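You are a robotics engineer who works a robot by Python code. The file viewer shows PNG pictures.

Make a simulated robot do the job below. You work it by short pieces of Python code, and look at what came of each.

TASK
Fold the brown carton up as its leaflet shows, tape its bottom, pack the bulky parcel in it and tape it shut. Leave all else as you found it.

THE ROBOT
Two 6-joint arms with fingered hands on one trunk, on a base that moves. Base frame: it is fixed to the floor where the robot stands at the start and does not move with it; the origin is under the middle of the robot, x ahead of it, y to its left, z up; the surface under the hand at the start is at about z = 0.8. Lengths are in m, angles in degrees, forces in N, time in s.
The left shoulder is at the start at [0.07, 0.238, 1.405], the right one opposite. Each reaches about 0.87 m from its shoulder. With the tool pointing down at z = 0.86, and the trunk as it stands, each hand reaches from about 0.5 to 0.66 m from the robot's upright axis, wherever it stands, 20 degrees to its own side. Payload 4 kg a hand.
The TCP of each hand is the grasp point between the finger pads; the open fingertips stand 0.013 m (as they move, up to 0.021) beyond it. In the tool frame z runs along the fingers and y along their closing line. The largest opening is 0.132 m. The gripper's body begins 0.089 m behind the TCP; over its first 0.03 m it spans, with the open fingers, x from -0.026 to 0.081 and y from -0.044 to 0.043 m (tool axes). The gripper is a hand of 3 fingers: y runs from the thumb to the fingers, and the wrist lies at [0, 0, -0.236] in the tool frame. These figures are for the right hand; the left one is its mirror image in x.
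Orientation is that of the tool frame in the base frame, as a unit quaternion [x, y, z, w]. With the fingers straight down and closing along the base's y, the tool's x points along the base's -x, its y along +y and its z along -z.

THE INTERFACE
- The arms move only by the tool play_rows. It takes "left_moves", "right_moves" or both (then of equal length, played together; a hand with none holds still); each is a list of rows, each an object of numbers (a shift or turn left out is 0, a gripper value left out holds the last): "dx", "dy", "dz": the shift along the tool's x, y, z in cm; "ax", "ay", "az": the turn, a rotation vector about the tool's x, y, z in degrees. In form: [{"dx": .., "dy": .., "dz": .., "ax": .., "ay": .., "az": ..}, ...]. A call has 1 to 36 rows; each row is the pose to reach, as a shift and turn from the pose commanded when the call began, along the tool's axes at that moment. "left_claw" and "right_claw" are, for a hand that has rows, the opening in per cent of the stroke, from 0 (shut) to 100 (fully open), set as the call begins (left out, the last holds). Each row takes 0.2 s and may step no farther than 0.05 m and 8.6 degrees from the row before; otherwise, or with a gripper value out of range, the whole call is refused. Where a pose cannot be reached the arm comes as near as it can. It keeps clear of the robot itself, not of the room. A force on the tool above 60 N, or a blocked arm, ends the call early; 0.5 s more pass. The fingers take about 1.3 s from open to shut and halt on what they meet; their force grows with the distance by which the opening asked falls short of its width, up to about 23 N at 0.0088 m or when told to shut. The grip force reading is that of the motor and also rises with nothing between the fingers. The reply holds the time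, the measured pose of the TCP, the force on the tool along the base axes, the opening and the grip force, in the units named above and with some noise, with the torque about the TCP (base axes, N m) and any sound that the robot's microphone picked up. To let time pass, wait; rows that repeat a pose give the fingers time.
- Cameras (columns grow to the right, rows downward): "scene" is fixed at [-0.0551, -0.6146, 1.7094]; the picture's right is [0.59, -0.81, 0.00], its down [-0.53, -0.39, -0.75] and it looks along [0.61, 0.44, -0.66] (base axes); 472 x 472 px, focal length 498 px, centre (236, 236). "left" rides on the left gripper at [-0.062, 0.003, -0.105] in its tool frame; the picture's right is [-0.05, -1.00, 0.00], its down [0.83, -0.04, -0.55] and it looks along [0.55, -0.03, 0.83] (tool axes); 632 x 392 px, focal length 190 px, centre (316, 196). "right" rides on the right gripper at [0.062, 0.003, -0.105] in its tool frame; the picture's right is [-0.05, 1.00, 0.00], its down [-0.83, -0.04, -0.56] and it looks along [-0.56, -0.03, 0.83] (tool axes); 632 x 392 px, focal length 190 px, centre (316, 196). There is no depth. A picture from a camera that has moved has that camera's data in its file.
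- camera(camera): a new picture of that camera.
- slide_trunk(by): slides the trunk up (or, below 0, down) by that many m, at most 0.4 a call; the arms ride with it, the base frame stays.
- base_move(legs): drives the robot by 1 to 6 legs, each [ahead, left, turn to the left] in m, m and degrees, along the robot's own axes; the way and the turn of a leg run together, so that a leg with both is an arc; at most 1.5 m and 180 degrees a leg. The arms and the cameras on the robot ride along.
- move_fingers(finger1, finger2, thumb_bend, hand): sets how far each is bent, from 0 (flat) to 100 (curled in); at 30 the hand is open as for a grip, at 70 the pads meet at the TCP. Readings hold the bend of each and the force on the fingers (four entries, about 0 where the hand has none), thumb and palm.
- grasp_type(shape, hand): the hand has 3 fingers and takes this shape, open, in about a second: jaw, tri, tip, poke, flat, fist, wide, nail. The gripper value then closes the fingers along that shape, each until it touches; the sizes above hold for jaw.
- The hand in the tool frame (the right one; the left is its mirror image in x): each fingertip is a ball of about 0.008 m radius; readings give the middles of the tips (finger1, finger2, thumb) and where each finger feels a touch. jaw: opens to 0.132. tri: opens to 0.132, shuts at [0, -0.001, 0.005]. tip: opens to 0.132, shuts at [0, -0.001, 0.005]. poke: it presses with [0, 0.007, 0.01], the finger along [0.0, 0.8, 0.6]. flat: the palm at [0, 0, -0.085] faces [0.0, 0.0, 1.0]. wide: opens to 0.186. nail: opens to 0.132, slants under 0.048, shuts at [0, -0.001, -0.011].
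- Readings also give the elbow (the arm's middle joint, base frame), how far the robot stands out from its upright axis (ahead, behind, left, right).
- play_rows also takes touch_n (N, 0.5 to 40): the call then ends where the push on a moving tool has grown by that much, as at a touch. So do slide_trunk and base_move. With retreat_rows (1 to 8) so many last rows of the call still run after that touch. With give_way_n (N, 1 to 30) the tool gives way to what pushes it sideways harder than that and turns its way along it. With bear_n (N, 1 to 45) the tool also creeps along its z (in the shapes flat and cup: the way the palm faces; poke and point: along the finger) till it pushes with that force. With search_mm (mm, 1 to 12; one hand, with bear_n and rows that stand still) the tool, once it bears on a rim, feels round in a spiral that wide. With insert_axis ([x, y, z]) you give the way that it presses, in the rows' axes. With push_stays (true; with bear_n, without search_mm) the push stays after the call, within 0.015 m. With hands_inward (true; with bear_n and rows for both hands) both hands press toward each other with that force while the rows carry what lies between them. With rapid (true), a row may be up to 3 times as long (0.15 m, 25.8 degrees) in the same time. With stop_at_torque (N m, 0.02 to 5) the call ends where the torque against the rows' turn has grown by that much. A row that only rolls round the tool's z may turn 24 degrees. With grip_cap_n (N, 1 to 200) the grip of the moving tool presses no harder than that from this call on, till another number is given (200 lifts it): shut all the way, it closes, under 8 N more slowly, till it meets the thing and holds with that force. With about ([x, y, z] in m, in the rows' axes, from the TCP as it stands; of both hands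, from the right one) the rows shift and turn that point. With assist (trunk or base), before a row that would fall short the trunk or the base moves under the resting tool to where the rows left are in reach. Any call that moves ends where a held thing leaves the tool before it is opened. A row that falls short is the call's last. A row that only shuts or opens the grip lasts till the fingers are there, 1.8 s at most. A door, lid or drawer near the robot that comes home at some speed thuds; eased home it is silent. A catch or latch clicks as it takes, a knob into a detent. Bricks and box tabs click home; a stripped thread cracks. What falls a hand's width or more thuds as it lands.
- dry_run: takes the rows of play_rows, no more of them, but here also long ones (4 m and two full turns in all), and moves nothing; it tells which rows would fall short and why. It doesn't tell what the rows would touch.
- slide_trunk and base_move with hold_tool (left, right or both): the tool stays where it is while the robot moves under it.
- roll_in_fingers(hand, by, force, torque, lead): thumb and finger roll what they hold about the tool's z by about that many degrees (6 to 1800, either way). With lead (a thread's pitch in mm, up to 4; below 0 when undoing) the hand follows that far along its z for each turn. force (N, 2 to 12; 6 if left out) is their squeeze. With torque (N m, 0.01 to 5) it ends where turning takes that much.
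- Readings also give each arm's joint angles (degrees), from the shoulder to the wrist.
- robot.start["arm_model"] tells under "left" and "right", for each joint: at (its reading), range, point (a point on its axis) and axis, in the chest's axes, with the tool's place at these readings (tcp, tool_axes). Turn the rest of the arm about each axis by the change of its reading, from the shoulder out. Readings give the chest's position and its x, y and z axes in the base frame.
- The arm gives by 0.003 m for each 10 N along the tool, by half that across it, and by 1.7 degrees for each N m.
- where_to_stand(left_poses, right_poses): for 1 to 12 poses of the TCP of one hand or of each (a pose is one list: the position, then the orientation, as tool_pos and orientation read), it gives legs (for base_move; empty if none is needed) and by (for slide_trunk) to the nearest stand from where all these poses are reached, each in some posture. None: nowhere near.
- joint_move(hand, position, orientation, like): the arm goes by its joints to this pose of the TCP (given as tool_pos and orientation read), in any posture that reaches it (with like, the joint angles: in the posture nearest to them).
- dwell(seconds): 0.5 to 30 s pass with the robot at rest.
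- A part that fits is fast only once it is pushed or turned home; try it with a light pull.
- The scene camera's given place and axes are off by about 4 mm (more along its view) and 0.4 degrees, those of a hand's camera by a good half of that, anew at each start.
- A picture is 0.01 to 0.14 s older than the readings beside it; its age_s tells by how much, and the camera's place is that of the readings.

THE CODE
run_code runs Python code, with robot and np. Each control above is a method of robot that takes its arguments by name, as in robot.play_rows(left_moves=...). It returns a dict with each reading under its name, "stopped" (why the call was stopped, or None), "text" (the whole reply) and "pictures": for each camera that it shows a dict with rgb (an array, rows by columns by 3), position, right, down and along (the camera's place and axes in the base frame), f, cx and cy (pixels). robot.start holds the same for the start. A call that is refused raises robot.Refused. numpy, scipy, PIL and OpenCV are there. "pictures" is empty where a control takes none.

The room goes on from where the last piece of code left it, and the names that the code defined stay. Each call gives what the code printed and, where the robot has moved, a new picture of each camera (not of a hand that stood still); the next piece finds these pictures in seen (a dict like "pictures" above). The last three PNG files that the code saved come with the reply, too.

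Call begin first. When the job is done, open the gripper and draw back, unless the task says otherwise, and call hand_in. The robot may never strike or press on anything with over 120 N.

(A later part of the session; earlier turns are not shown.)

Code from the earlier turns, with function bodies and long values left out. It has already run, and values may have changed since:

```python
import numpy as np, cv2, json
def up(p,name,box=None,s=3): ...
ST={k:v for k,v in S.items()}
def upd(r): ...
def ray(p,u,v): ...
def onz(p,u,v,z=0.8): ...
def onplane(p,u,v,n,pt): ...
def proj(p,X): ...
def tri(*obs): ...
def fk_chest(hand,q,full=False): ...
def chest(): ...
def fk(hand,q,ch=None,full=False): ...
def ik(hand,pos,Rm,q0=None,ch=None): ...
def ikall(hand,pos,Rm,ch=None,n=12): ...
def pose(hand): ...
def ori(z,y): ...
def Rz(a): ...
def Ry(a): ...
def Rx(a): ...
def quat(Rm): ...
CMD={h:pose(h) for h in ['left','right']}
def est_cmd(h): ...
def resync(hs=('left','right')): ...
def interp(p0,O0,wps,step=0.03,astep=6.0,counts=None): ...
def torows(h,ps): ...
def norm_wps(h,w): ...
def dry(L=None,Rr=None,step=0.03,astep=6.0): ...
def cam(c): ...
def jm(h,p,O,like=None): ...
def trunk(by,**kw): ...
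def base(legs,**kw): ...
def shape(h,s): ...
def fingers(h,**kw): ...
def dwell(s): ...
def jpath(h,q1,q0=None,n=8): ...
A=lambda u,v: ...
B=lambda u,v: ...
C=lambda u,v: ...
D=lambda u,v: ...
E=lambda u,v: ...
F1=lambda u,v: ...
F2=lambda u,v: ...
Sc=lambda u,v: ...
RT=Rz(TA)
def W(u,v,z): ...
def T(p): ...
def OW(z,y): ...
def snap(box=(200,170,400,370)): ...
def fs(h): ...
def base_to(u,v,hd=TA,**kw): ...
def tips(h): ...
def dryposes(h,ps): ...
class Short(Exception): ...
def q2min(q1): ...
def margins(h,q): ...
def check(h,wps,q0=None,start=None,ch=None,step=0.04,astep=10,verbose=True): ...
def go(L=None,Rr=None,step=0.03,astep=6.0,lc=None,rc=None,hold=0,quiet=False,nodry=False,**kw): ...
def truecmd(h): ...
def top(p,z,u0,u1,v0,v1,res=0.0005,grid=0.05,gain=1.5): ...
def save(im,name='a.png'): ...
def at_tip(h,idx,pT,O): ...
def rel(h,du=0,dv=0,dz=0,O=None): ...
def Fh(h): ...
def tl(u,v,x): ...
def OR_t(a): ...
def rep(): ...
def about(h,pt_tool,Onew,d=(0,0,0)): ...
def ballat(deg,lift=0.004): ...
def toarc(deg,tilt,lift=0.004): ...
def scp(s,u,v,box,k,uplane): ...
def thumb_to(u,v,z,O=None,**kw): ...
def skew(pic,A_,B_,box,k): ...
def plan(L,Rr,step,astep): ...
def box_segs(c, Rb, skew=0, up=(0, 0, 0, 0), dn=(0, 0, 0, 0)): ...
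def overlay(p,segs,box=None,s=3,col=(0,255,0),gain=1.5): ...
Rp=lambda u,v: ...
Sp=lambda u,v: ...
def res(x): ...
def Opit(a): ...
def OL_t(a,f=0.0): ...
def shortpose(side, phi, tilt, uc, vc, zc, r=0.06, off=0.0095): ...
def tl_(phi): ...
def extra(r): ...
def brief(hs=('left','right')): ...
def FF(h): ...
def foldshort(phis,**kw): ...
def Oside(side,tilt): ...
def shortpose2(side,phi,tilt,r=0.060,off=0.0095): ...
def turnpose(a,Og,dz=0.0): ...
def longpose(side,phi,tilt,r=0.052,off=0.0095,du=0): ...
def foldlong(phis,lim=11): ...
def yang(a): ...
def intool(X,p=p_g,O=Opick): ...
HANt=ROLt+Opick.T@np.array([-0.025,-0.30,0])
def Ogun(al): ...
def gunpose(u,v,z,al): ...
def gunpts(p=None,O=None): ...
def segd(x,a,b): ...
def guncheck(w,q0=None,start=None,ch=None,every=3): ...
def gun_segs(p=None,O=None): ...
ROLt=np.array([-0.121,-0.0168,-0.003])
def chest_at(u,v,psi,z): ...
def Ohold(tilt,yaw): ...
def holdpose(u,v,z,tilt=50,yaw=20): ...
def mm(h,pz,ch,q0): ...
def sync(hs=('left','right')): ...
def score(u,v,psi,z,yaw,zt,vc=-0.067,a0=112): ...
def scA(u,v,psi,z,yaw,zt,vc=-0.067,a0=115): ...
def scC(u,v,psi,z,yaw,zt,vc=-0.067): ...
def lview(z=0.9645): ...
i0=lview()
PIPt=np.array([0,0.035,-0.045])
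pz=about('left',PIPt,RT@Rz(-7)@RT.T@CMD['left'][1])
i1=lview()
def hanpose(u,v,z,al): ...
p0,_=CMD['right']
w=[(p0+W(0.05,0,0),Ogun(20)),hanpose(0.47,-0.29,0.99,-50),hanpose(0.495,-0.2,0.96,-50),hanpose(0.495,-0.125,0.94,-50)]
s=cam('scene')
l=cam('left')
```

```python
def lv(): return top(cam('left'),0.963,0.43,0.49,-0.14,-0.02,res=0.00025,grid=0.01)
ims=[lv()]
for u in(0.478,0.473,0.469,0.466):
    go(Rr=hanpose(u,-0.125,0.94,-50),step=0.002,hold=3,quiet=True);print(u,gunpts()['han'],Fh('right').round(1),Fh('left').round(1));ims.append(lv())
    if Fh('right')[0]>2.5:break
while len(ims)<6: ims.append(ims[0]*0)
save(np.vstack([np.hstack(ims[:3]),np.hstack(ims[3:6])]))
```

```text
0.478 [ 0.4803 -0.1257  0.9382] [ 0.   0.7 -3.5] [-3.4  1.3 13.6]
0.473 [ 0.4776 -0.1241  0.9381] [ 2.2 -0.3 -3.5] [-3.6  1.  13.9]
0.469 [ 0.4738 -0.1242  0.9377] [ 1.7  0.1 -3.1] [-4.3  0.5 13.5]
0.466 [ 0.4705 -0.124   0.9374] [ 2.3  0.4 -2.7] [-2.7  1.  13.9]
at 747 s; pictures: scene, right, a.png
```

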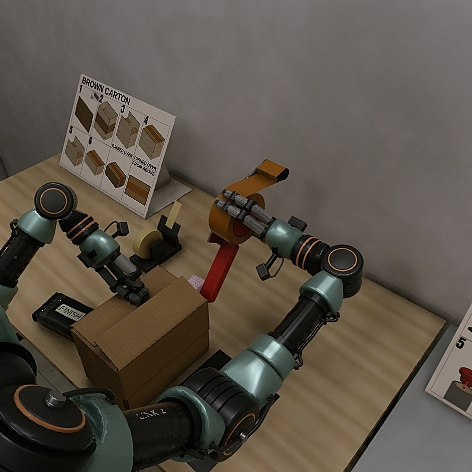

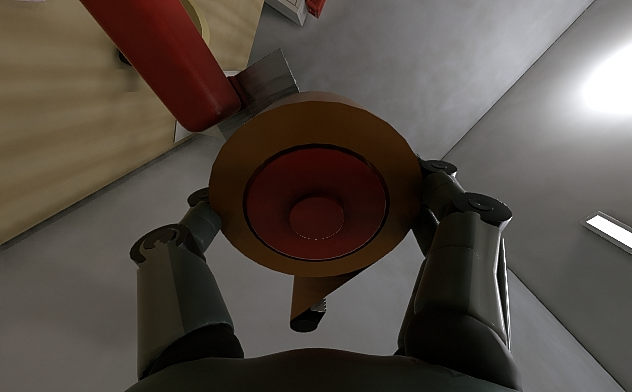

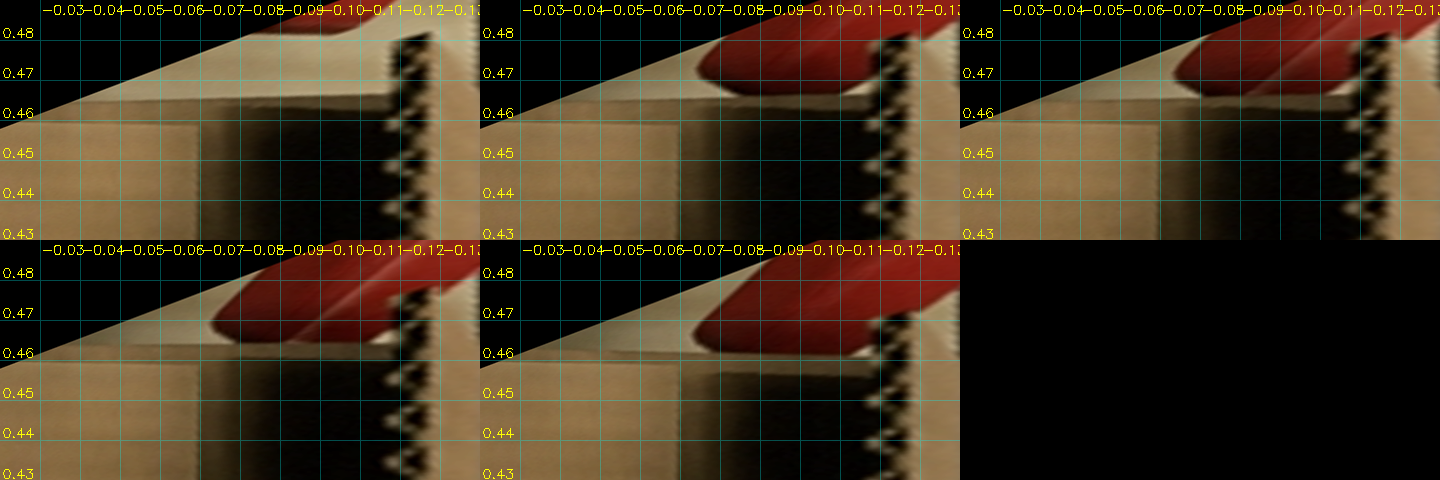

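```python
go(Rr=hanpose(0.50,-0.125,0.94,-50),step=0.008,quiet=True)
i0=lv()
go(L=[holdpose(0.375,-0.045,1.014,48,10),holdpose(0.392,-0.084,1.014,50,8),holdpose(0.392,-0.084,0.98,49,6)],step=0.005,quiet=True)
for z in(0.973,0.970,0.968,0.967):
    go(L=holdpose(0.392,-0.084,z,49,6),step=0.002,hold=3,quiet=True);print(z,Fh('left').round(1))
    if Fh('left')[2]>14:break
i1=top(cam('left'),0.9645,0.43,0.49,-0.14,-0.02,res=0.00025,grid=0.01)
save(np.hstack([i0,i1]))
w=[hanpose(0.50,-0.24,0.99,-50),(W(0.57,-0.26,1.11),Ogun(20)),(W(0.59,-0.24,1.08),Ogun(112)),gunpose(0.505,-0.069,0.95,112)]
guncheck(w,every=5)
```

```text
0.973 [ 0.3 -0.3  7.8]
0.97 [-1.1  0.8 12.7]
0.968 [-1.1 -0.1 13.6]
0.967 [-0.2  0.5 16.8]
[  49.    3.   48.   92.  -92. -113.] e0.0 rol [ 0.71 -0.16  1.17] han [ 0.5  -0.15  0.95] d_fore 0.28 d_up 0.35 body 21
[ 50.  13.  49. 100. -99. -94.] e0.0 rol [ 0.71 -0.25  1.16] han [ 0.45 -0.24  1.01] d_fore 0.24 d_up 0.27 body 31
[ 46.  14.  52. 101. -99. -57.] e0.0 rol [ 0.68 -0.26  1.06] han [ 0.38 -0.26  1.1 ] d_fore 0.20 d_up 0.22 body 32
[ 45.  14.  50. 101. -99. -21.] e0.0 rol [ 0.61 -0.26  0.99] han [ 0.41 -0.25  1.21] d_fore 0.23 d_up 0.26 body 31
[ 47.  13.  44.  99. -99.  14.] e0.0 rol [ 0.54 -0.25  0.97] han [ 0.52 -0.25  1.28] d_fore 0.29 d_up 0.35 body 30
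[ 49.   8.  39.  95. -97.  40.] e0.0 rol [ 0.5  -0.21  0.99] han [ 0.63 -0.2   1.26] d_fore 0.31 d_up 0.43 body 26
[ 58.  -5.  14.  89. -85.  24.] e0.0 rol [ 0.51 -0.07  0.95] han [ 0.64 -0.07  1.22] d_fore 0.31 d_up 0.43 body 15
at 759 s; pictures: scene, right, left, a.png
```

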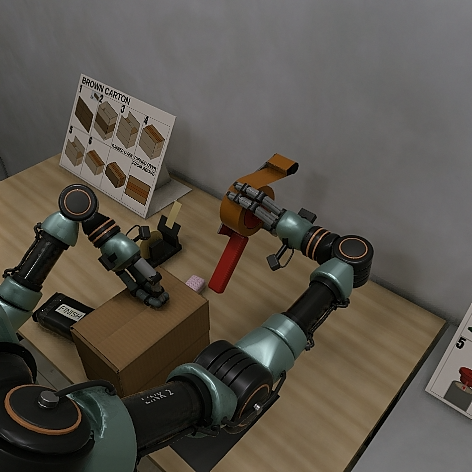

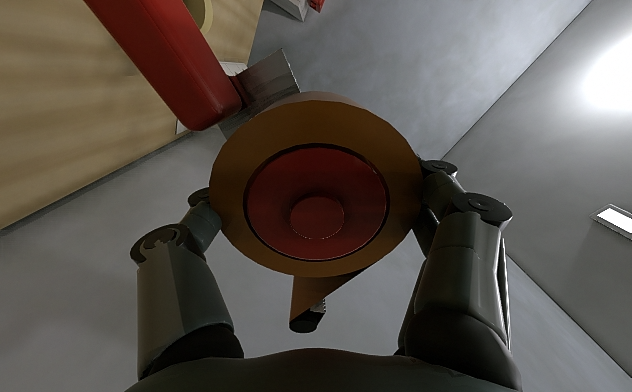

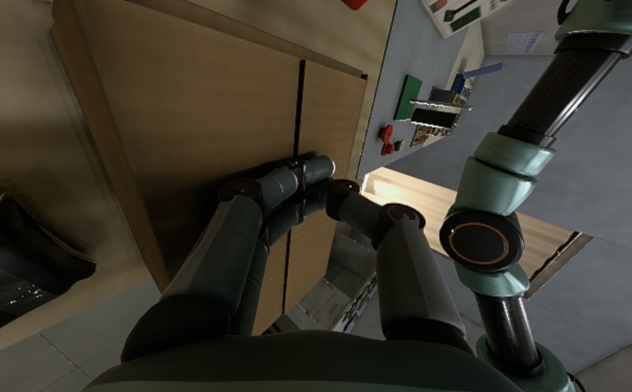

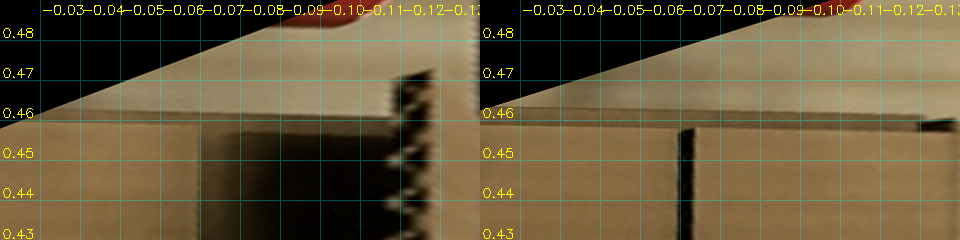

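```python
SV=-0.0715
w=[hanpose(0.50,-0.24,0.99,-50),(W(0.57,-0.26,1.11),Ogun(20)),(W(0.58,-0.24,1.08),Ogun(110)),gunpose(0.495,-0.15,0.97,110),gunpose(0.492,SV,0.96,110),gunpose(0.490,SV,0.925,110)]
go(Rr=w,step=0.02,astep=6,hold=3);print(gunpts())
def views(name='a.png',sb=(100,170,340,410),ov=True):
    s=cam('scene');l=cam('left');r=cam('right')
    gs=gun_segs() if ov else []
    save(np.hstack([overlay(s,gs,sb,2.6),overlay(l,gs,(220,0,420,240),2.6),overlay(r,gs,(230,240,390,392),2.6*240/152)[:624]]),name)
views()
```

```text
R T [ 0.5827 -0.0661  1.006 ] z [ 0.  1. -0.] y [ 0.77 -0.   -0.64] F [ 0.8  1.  -3.7] M [-0.01  0.01 -0.01] gap 0.0997 gf 22.5 q [ 48  -5  30  87 -86  28]
{'rol': array([ 0.4924, -0.0689,  0.9237]), 'hub': array([ 0.5832, -0.0659,  1.0052]), 'blade': array([ 0.5214, -0.069 ,  0.9246]), 'han': array([ 0.6173, -0.0656,  1.1976])}
at 769 s; pictures: scene, right, a.png
```

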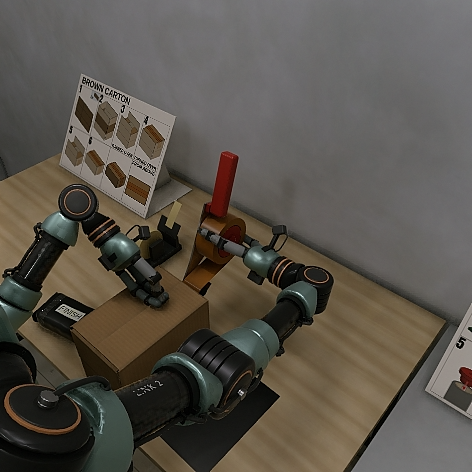

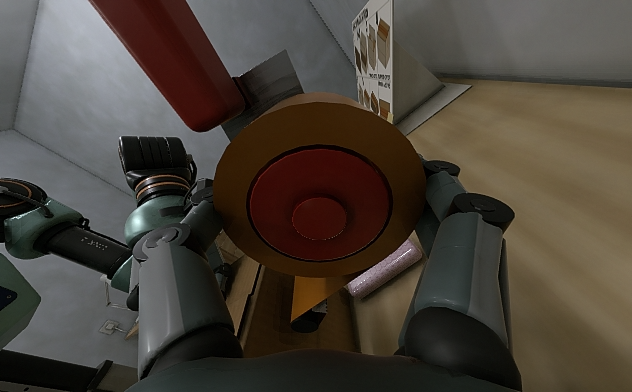

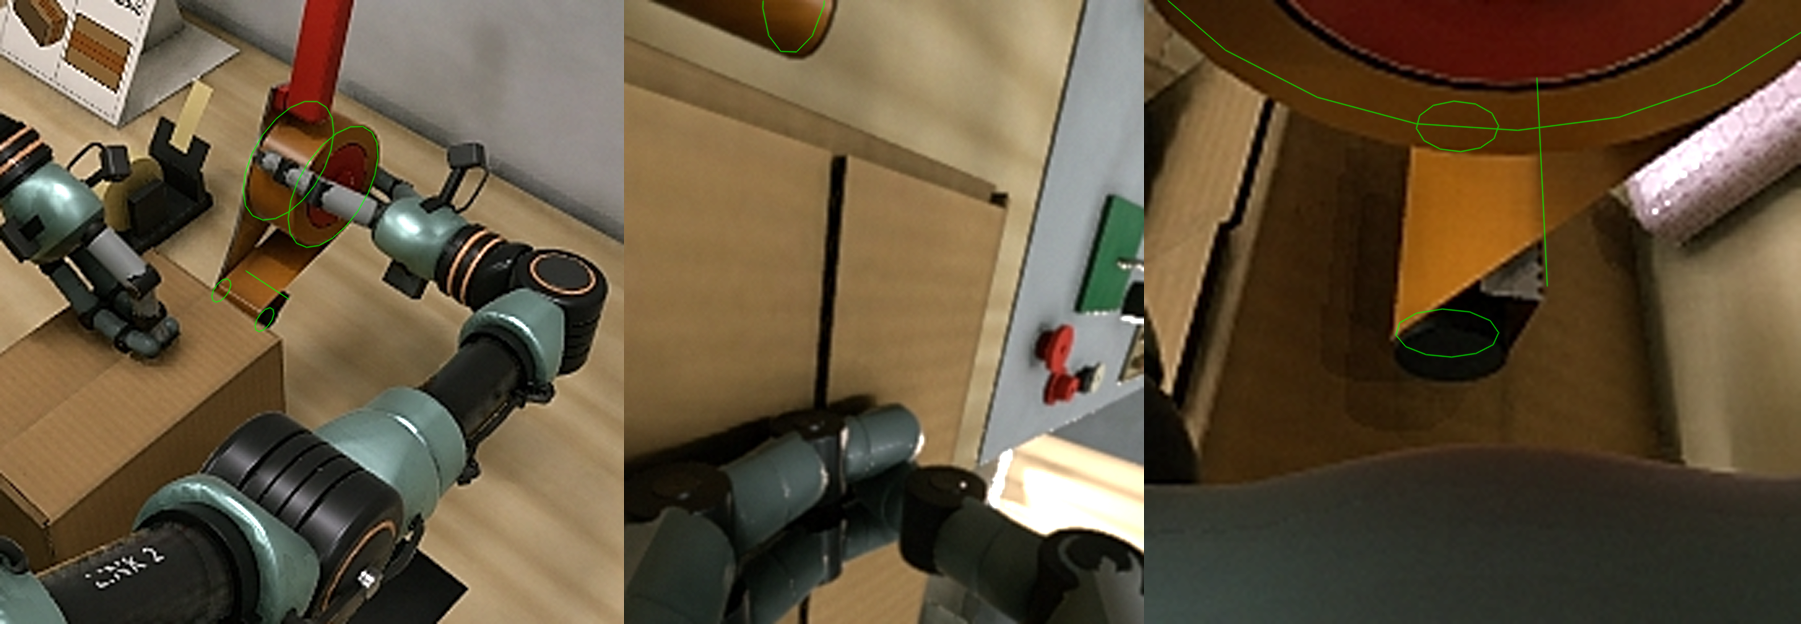

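```python
def gcmd():
    p,O=CMD['right'];return T(p+O@ROLt)
def gmove(du=0,dv=0,dz=0,al=None,**kw):
    g=gcmd()+[du,dv,dz];O=CMD['right'][1] if al is None else Ogun(al)
    return go(Rr=(W(*g)-O@ROLt,O),quiet=True,**kw)
def grep(t=''): print(t,'rol',gunpts()['rol'],'cmd',gcmd(),'FR',(Fh('right')+[0,0,3.8]).round(1),'M',T(ST['right_moment']).round(2),'FL',Fh('left').round(1))
gmove(0,-0.0015,0.001,hold=4);grep()
gmove(-0.022,step=0.002,touch_n=2.5);dwell(0.6);grep('touch')
for k in range(6):
    if Fh('right')[0]>4.5:break
    gmove(-0.0012,step=0.002,hold=3);grep()
views(ov=False)
```

```text
rol [ 0.4922 -0.0716  0.9239] cmd [ 0.49  -0.073  0.926] FR [-0.3  0.4  0.3] M [-0.02 -0.02  0.  ] FL [ 0.2  0.4 15.3]
  >> heard: rip
  >> stopped in row 11 (right hand): the force on the tool changed by as much as was asked
touch rol [ 0.4769 -0.0715  0.9226] cmd [ 0.4767 -0.0714  0.9232] FR [ 1.3  0.1 -0.3] M [-0.02 -0.02 -0.02] FL [ 0.7 -0.2  4.4]
 rol [ 0.4765 -0.071   0.9211] cmd [ 0.4755 -0.0714  0.9232] FR [ 3.1  0.5 -0.1] M [-0.04 -0.15 -0.07] FL [-0.3 -0.2  5.7]
 rol [ 0.475  -0.0712  0.923 ] cmd [ 0.4743 -0.0714  0.9232] FR [ 3.3 -1.  -1.2] M [-0.01 -0.36 -0.01] FL [-1.5 -0.1  5.6]
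 rol [ 0.4738 -0.0716  0.9231] cmd [ 0.4731 -0.0714  0.9232] FR [ 4.8 -0.4 -0.6] M [-0.01 -0.39 -0.03] FL [-2.3 -0.1  4.7]
at 776 s; pictures: scene, right, a.png
```

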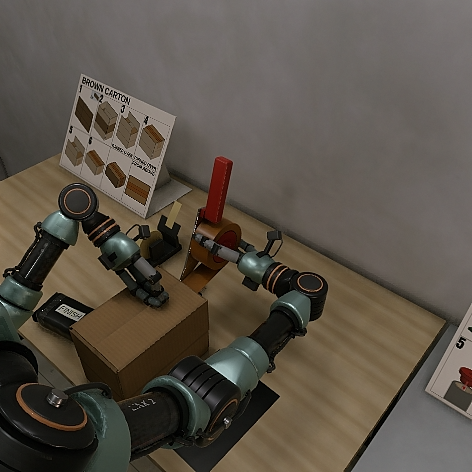

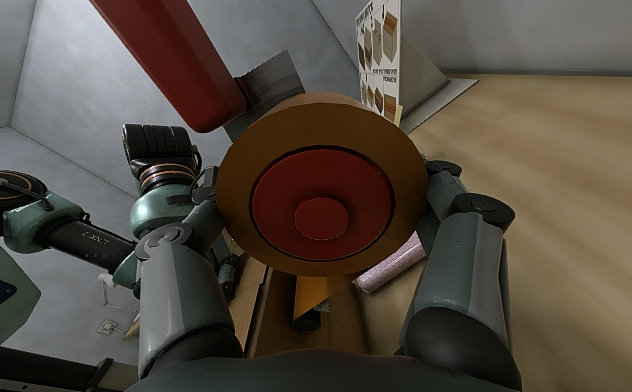

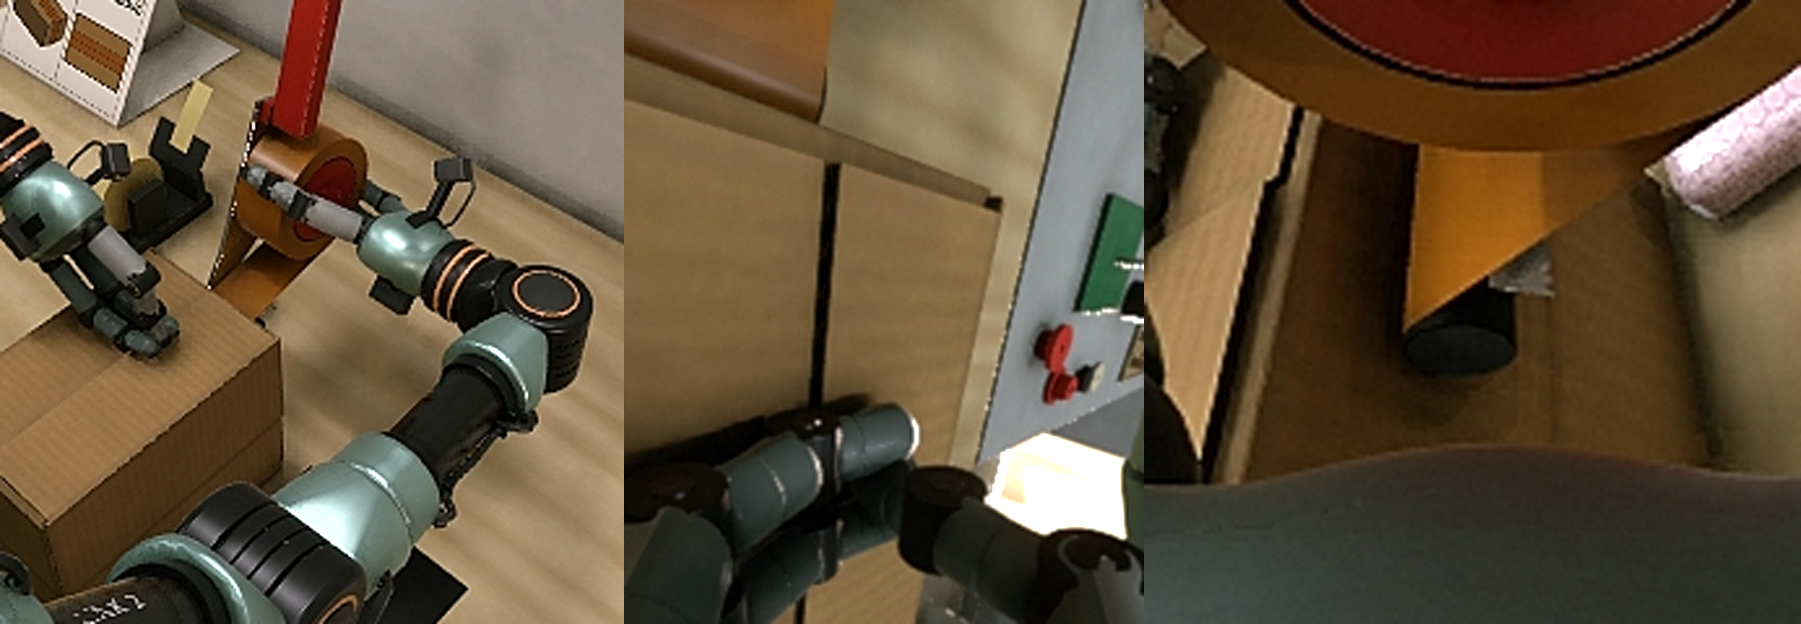

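```python
CMD['left']=est_cmd('left');print(T(CMD['left'][0]))
def presshold(target=15,maxn=8):
    for k in range(maxn):
        f=Fh('left')[2]
        if f>target-1.5:break
        go(L=rel('left',0,0,-min(0.003,(target-f)*0.0005)),step=0.002,hold=3,quiet=True)
    print('holder',Fh('left').round(1),tips('left')[:2].mean(0))
presshold(16);grep()
def rzoom(n=3,box=(240,250,400,370),s=7,gain=3.0):
    a=np.mean([cam('right')['rgb'].astype(float) for _ in range(n)],0)[box[1]:box[3],box[0]:box[2]]
    return np.clip(cv2.resize(a,None,fx=s,fy=s,interpolation=cv2.INTER_CUBIC)*gain,0,255).astype(np.uint8)
save(rzoom())
```

```text
[ 0.3931 -0.08    0.9761]
holder [-3.5  1.1 16. ] [ 0.3941 -0.083   0.9788]
 rol [ 0.4732 -0.0704  0.9231] cmd [ 0.4731 -0.0714  0.9232] FR [ 5.5 -0.4 -1.7] M [ 0.   -0.47 -0.03] FL [-3.5  1.1 16. ]
at 778 s; pictures: scene, a.png
```

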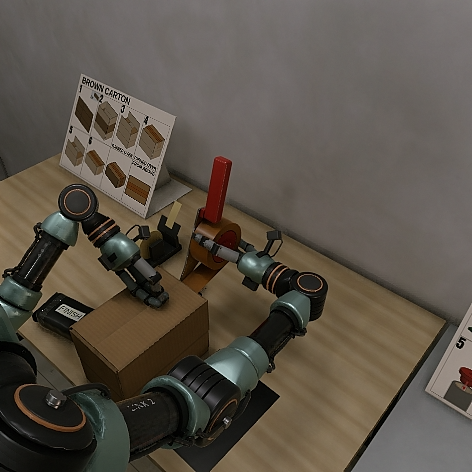

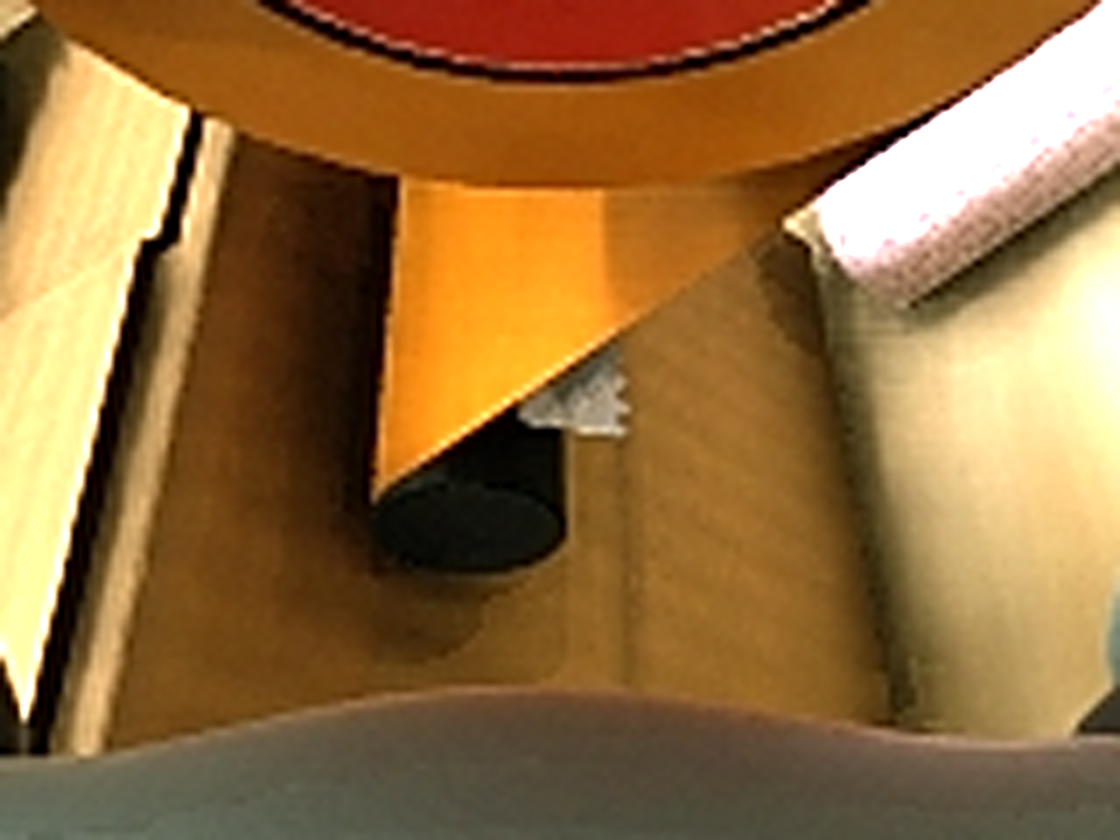

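```python
for k in range(4):
    gmove(0,0,0.005,step=0.0025,hold=3);grep()
    if Fh('right')[0]<2.5: gmove(-0.001,0,0,hold=2)
    if abs(Fh('right')[2]+3.8)>12:break
save(rzoom())
```

```text
>> heard: rip
 rol [ 0.4738 -0.0709  0.9283] cmd [ 0.4731 -0.0714  0.9282] FR [ 6.3 -0.5 -0. ] M [-0.03 -0.56 -0.04] FL [-3.9  0.8 16.1]
 rol [ 0.4732 -0.072   0.9304] cmd [ 0.4731 -0.0714  0.9332] FR [ 6.3 -0.  -0.9] M [ 0.01 -0.55 -0.06] FL [-3.7  1.8 17.2]
 rol [ 0.4726 -0.0728  0.9371] cmd [ 0.4731 -0.0714  0.9382] FR [ 6.  -0.1 -1.3] M [-0.06 -0.56 -0.07] FL [-3.9  1.2 16.1]
 rol [ 0.4734 -0.0714  0.9425] cmd [ 0.4731 -0.0714  0.9432] FR [ 5.2  0.9 -1.3] M [-0.01 -0.48 -0.02] FL [-3.   1.8 16.5]
at 782 s; pictures: scene, right, a.png
```

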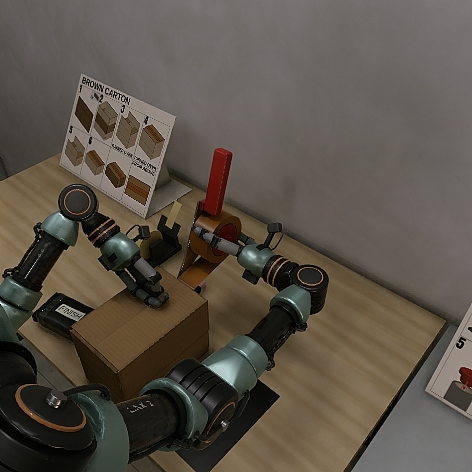

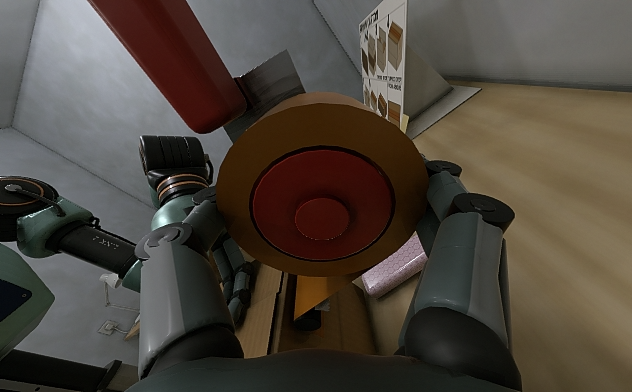

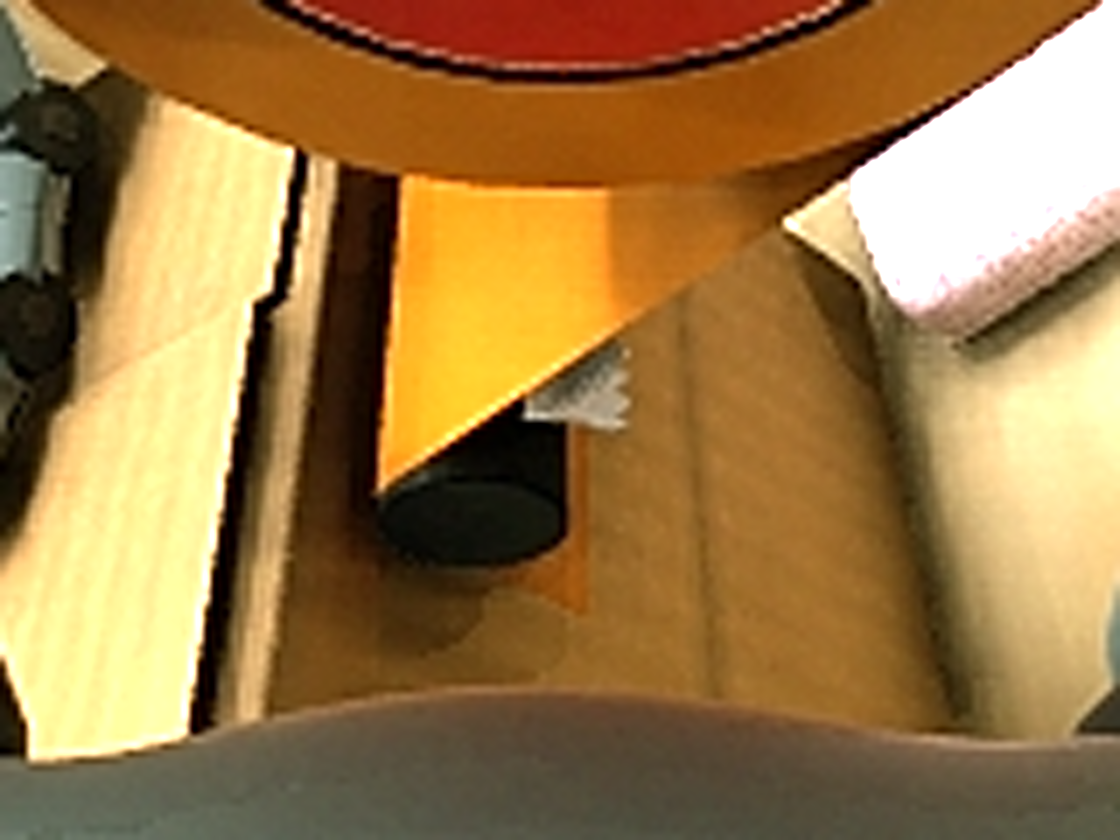

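```python
grep('now');print(gunpts());print(tips('left'))
views()
s=cam('scene');save(up(s['rgb'],2),'b.png')
save(rzoom(),'c.png')
```

```text
now rol [ 0.4734 -0.0714  0.9425] cmd [ 0.4731 -0.0714  0.9432] FR [ 5.2  0.9 -1.3] M [-0.01 -0.48 -0.02] FL [-3.   1.8 16.5]
{'rol': array([ 0.4734, -0.0714,  0.9425]), 'hub': array([ 0.5634, -0.0687,  1.0249]), 'blade': array([ 0.5024, -0.0716,  0.9438]), 'han': array([ 0.5956, -0.0686,  1.2177])}
[[ 0.4058 -0.0816  0.9786]
 [ 0.3824 -0.0846  0.979 ]
 [ 0.3944 -0.0834  0.9783]]
Traceback (most recent call last):
  File "code112", line 3, in <module>
    s=cam('scene');save(up(s['rgb'],2),'b.png')
                        ~~^^^^^^^^^^^^
  File "code1", line 14, in up
    Image.fromarray(a).save(name)
    ~~~~~~~~~~~~~~~~~~~~~~~^^^^^^
ValueError: unknown file extension:
at 782 s; pictures: a.png
```

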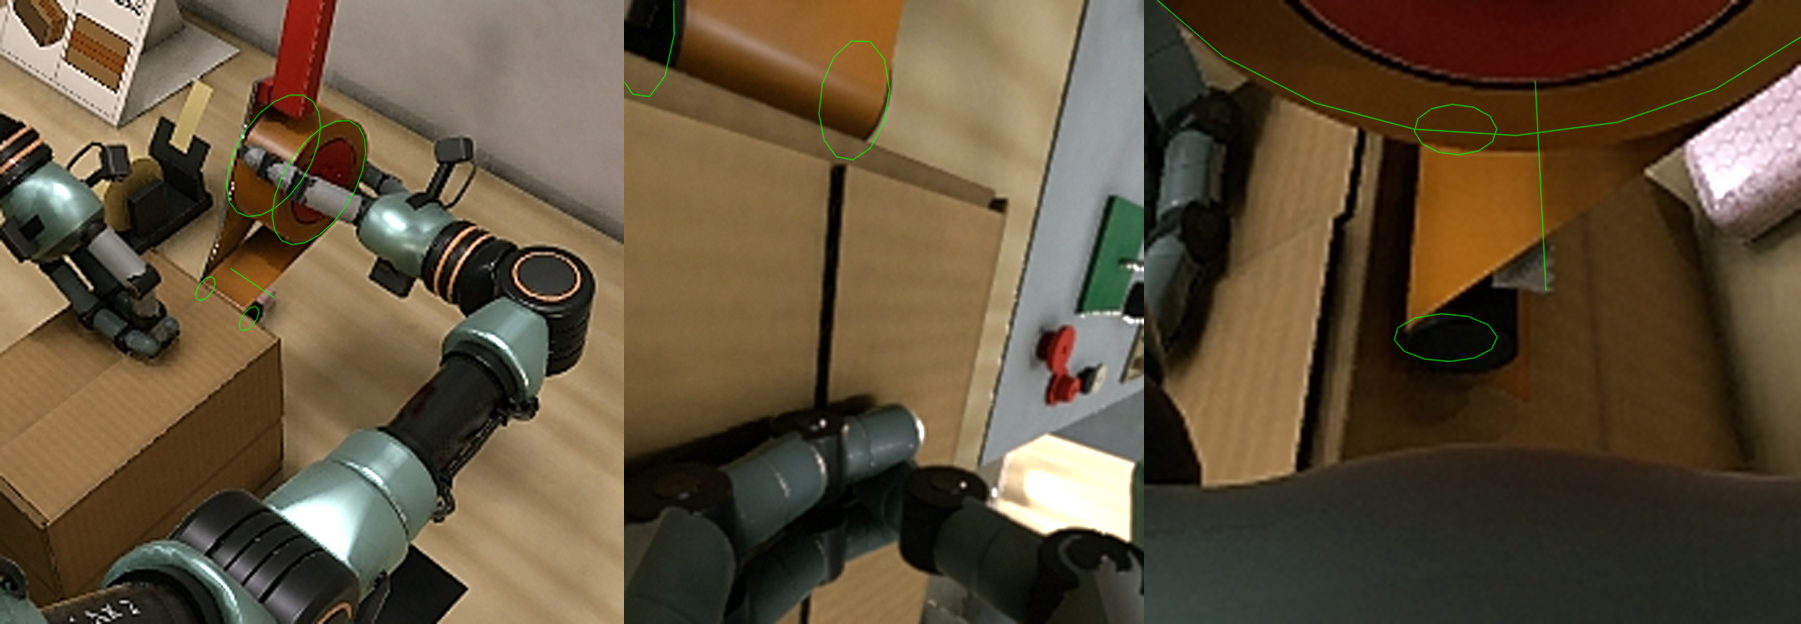

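```python
for k in range(3):
    gmove(dz=0.005,step=0.003,hold=2);grep(k)
views()
```

```text
>> heard: rip
0 rol [ 0.4733 -0.0714  0.9481] cmd [ 0.4731 -0.0714  0.9482] FR [ 6.2 -0.2 -2.1] M [-0.02 -0.47 -0.01] FL [-3.9  0.7 16. ]
1 rol [ 0.4743 -0.0715  0.952 ] cmd [ 0.4731 -0.0714  0.9532] FR [ 5.4  0.5 -0.6] M [ 0.01 -0.55 -0.05] FL [-3.2  1.3 15.5]
2 rol [ 0.4729 -0.0718  0.958 ] cmd [ 0.4731 -0.0714  0.9582] FR [ 5.6  0.5 -1.6] M [-0.03 -0.55 -0.01] FL [-4.   1.4 15.7]
at 785 s; pictures: scene, right, a.png
```

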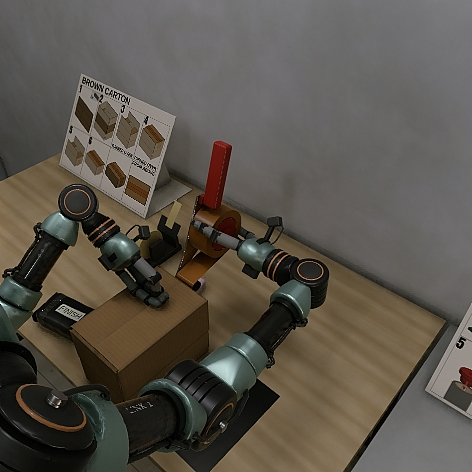

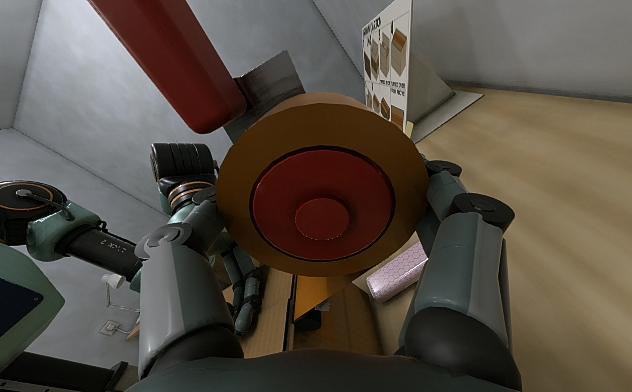

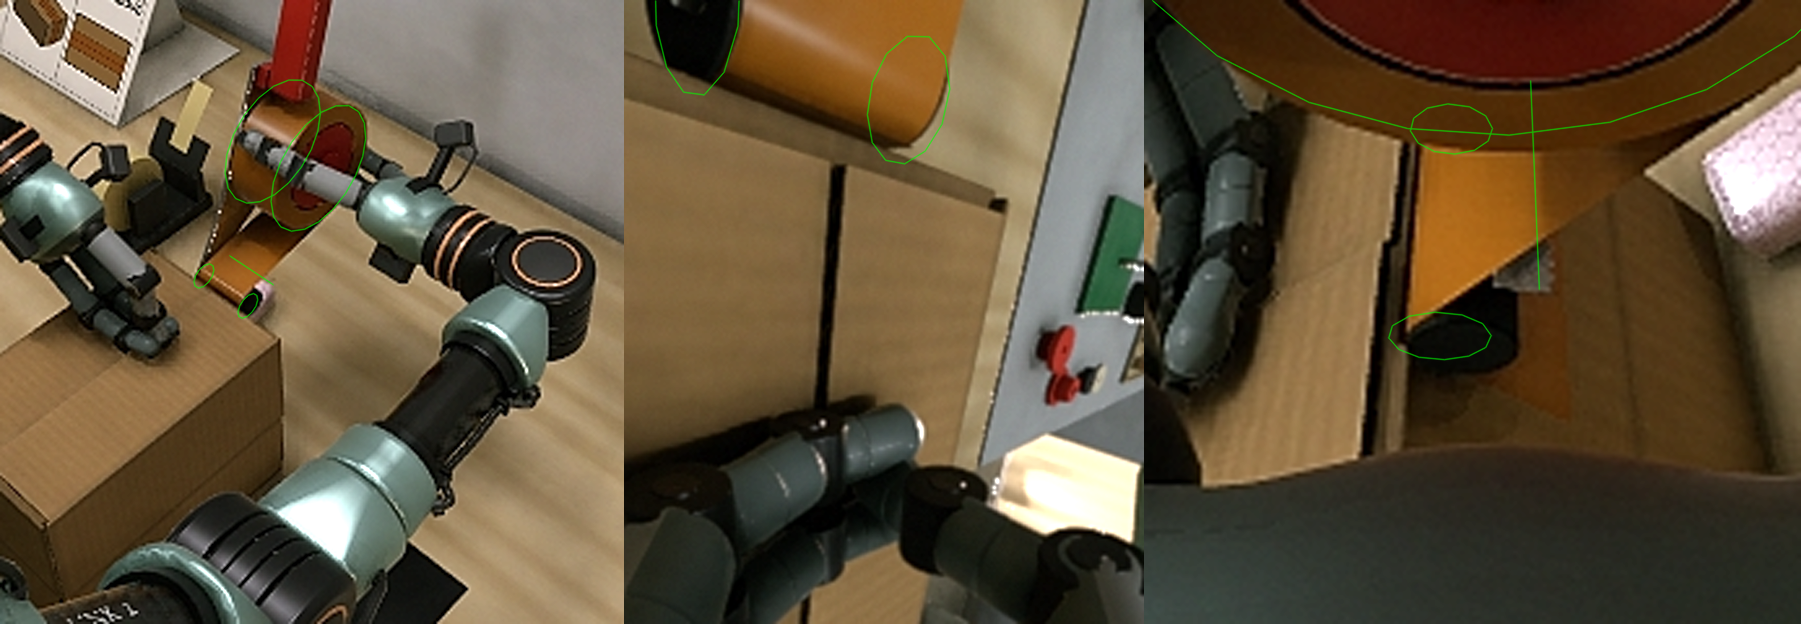

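```python
def FG(): return Fh('right')+[0,0,3.8]
def gstep(tu,tz,n,N=6.5,al=None,dv=0,k=0.00045,lim=0.002):
    n=np.array([n[0],0,n[1]],float);n/=np.linalg.norm(n)
    f=FG()@n
    c=np.clip((f-N)*k,-lim,lim)*n
    r=gmove(tu+c[0],dv,tz+c[2],al=al,step=0.004,astep=3,hold=2)
    return r
c0=np.array([0.4615,0.961])
gstep(0,0.003,(1,0));grep('a')
for th in (15,30,45,60):
    a=np.radians(th);a0=np.radians(th-15)
    d=0.0115*np.array([np.cos(a)-np.cos(a0),np.sin(a)-np.sin(a0)])
    gstep(d[0],d[1],(np.cos(a0),np.sin(a0)),al=110-th/6);grep(th)
views()
```

```text
a rol [ 0.4745 -0.0714  0.9616] cmd [ 0.4726 -0.0714  0.9612] FR [ 6.9  0.2 -0.7] M [-0.05 -0.6  -0.08] FL [-4.   1.7 16.4]
  >> heard: rip
15 rol [ 0.4729 -0.0711  0.9669] cmd [ 0.4724 -0.0714  0.9641] FR [ 5.5 -0.7  3. ] M [ 0.02 -0.11 -0.02] FL [-2.8  1.3 15.2]
30 rol [ 0.4692 -0.0715  0.9688] cmd [ 0.4711 -0.0714  0.9669] FR [1.2 0.6 2.4] M [-0.03  0.07  0.03] FL [-2.6  1.1 16. ]
45 rol [ 0.4669 -0.0737  0.9701] cmd [ 0.4676 -0.0714  0.9683] FR [4.2 0.2 1.5] M [ 0.07 -0.34 -0.02] FL [-2.8  1.1 15.9]
60 rol [ 0.4663 -0.0701  0.9711] cmd [ 0.4644 -0.0714  0.9693] FR [8.3 0.7 3.4] M [ 0.03 -0.53  0.01] FL [-4.4  1.1 15.9]
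at 790 s; pictures: scene, right, a.png
```

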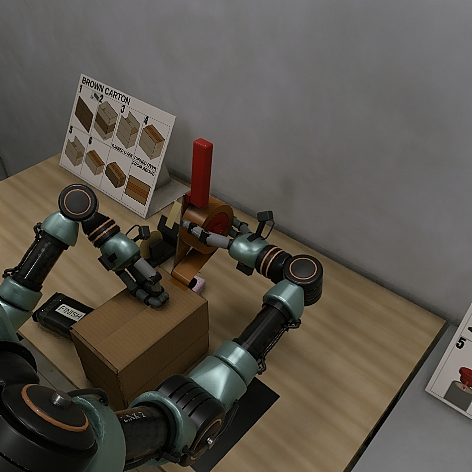

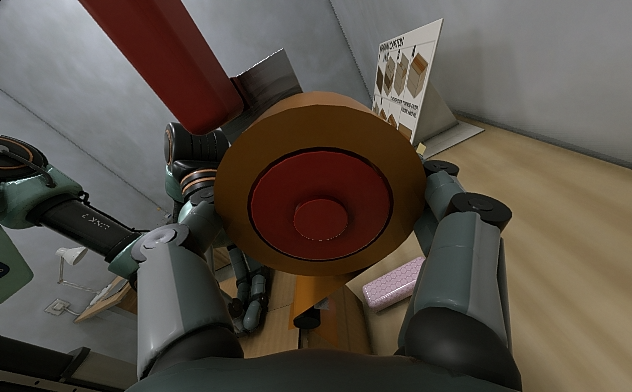

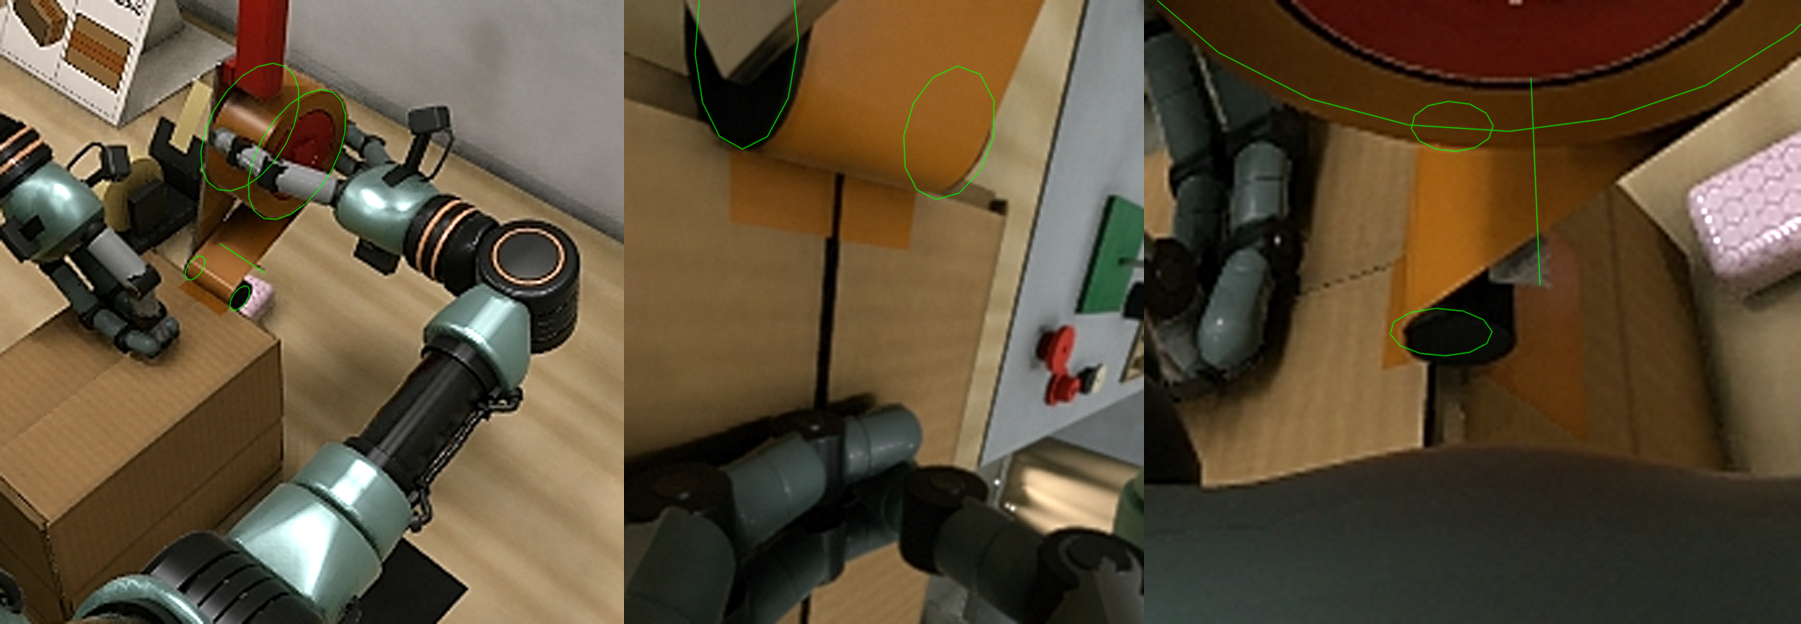

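```python
gmove(0,0,0.003,step=0.002,hold=2);grep('up')
gmove(-0.003,0,0.002,al=97,step=0.002,hold=2);grep('up')
gmove(-0.004,0,0.001,al=95,step=0.002,hold=2);grep('up')
for k in range(3):
    gstep(-0.005,0,(0,1),N=7);grep(k)
views()
```

```text
up rol [ 0.466  -0.0715  0.9728] cmd [ 0.4644 -0.0714  0.9723] FR [4.7 0.9 2.7] M [ 0.03 -0.31  0.03] FL [-2.4 -0.  15.6]
up rol [ 0.4587 -0.0727  0.9778] cmd [ 0.4614 -0.0714  0.9743] FR [ 1.2 -0.1  3. ] M [-0.01  0.07  0.  ] FL [-1.2  1.  15.4]
up rol [ 0.4534 -0.0721  0.9766] cmd [ 0.4574 -0.0714  0.9753] FR [-0.1  0.3  2.9] M [-0.    0.24 -0.01] FL [-1.9  1.1 15.3]
0 rol [ 0.4481 -0.0725  0.9764] cmd [ 0.4524 -0.0714  0.9735] FR [ 0.4 -0.1  4.8] M [-0.02  0.32 -0.02] FL [-1.5  1.1 15.4]
1 rol [ 0.4454 -0.0718  0.974 ] cmd [ 0.4474 -0.0714  0.9725] FR [0.4 1.2 5.5] M [-0.02  0.32  0.02] FL [-1.9  1.  14.9]
  >> heard: rip
2 rol [ 0.4391 -0.0724  0.9747] cmd [ 0.4424 -0.0714  0.9718] FR [ 0.8 -0.4  7.2] M [-0.01  0.41  0.  ] FL [-1.8  0.5 14.9]
at 797 s; pictures: scene, right, a.png
```

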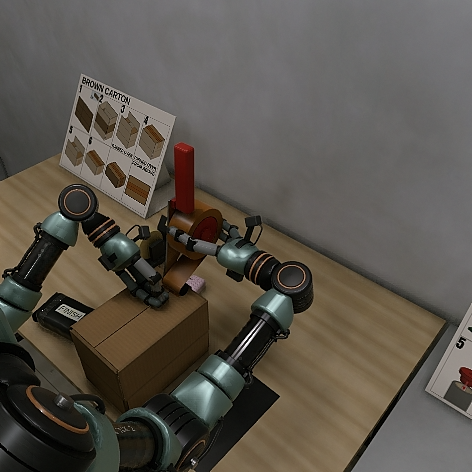

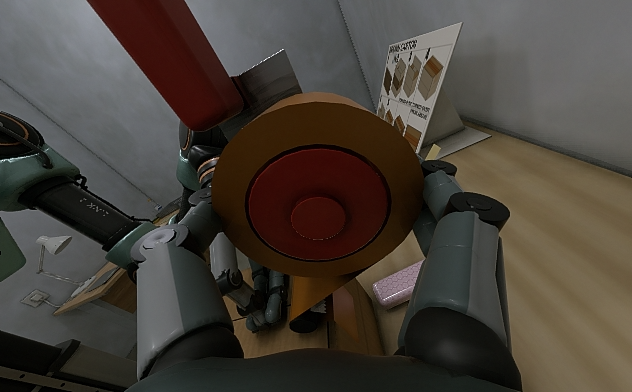

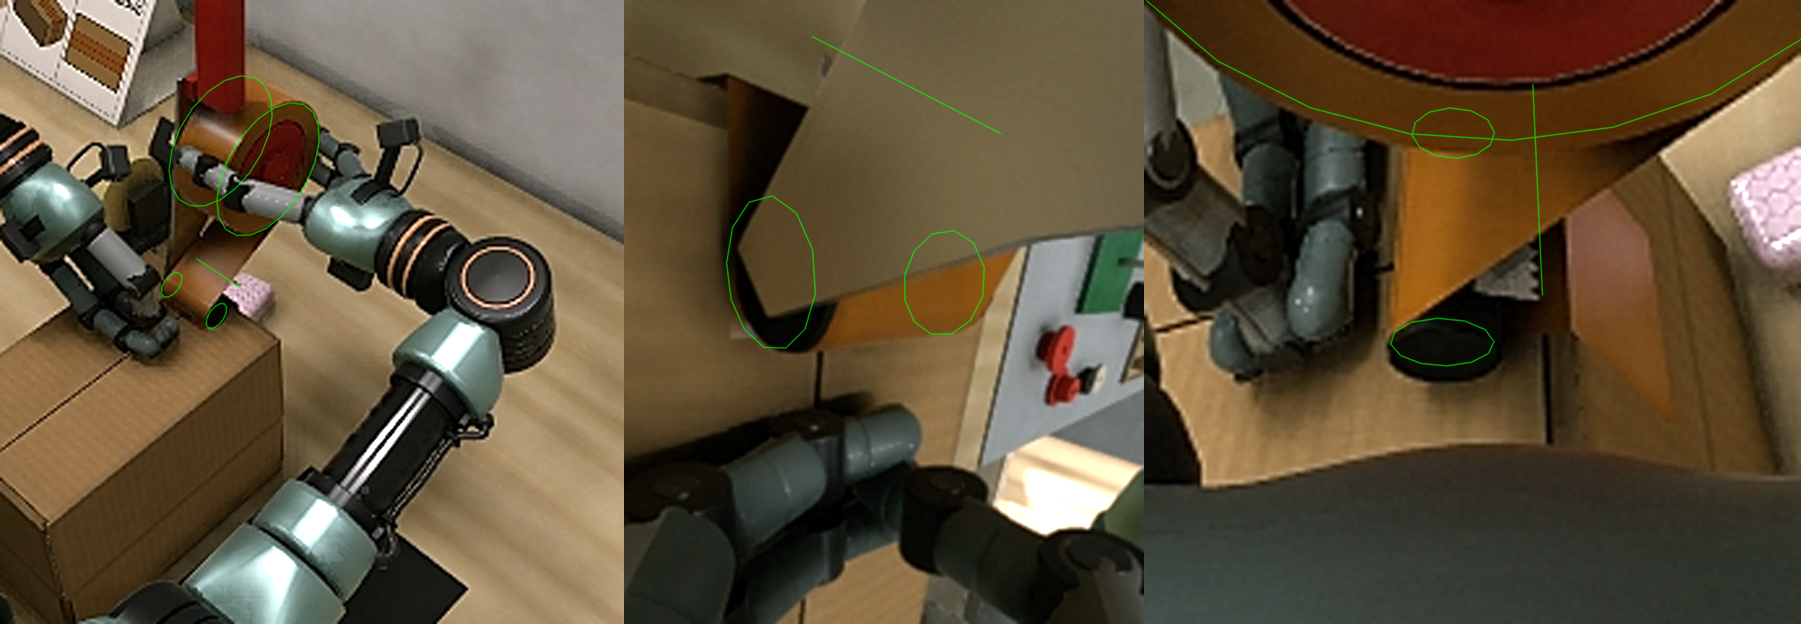

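```python
gstep(0,0,(0,1),N=10);grep()
p,O=pose('left');print('L tcp',T(p),'cam',T(p+O@np.array([-0.062,0.003,-0.105])),'wrist',T(p+O@np.array([0,0,-0.236])),'z',T(O[:,2]))
print(gunpts())
guncheck([gunpose(0.36,-0.070,0.973,80),gunpose(0.30,-0.069,0.973,60)],every=1)
```

```text
rol [ 0.439  -0.0722  0.9747] cmd [ 0.4424 -0.0714  0.9706] FR [ 0.7 -0.5  7.3] M [-0.03  0.38  0.  ] FL [-1.4  0.7 14.5]
L tcp [ 0.394  -0.0798  0.9773] cam [0.4462 0.0076 1.0445] wrist [0.3732 0.0972 1.132 ] z [ 0.0879 -0.75   -0.6555]
{'rol': array([ 0.439 , -0.0722,  0.9747]), 'hub': array([ 0.5076, -0.0693,  1.0757]), 'blade': array([ 0.4669, -0.0723,  0.9826]), 'han': array([ 0.4945, -0.0695,  1.2706])}
[ 21.  -8.  87.  82. -90.  38.] e0.0 rol [ 0.41 -0.07  0.97] han [ 0.44 -0.07  1.27] d_fore 0.31 d_up 0.44 body 2
[ 14. -10.  97.  80. -91.  36.] e0.0 rol [ 0.39 -0.07  0.97] han [ 0.39 -0.07  1.27] d_fore 0.31 d_up 0.42 body 0
[  8. -12. 106.  79. -93.  34.] e0.0 rol [ 0.36 -0.07  0.97] han [ 0.33 -0.07  1.27] d_fore 0.31 d_up 0.40 body -2
[  2. -14. 113.  77. -96.  28.] e0.0 rol [ 0.34 -0.07  0.97] han [ 0.28 -0.07  1.27] d_fore 0.30 d_up 0.36 body -4
[ -4. -16. 120.  76. -98.  22.] e0.0 rol [ 0.32 -0.07  0.97] han [ 0.22 -0.07  1.26] d_fore 0.30 d_up 0.33 body -7
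[ -10.  -20.  126.   74. -102.   14.] e0.0 rol [ 0.3  -0.07  0.97] han [ 0.17 -0.07  1.25] d_fore 0.29 d_up 0.30 body -10
at 798 s; pictures: scene
```

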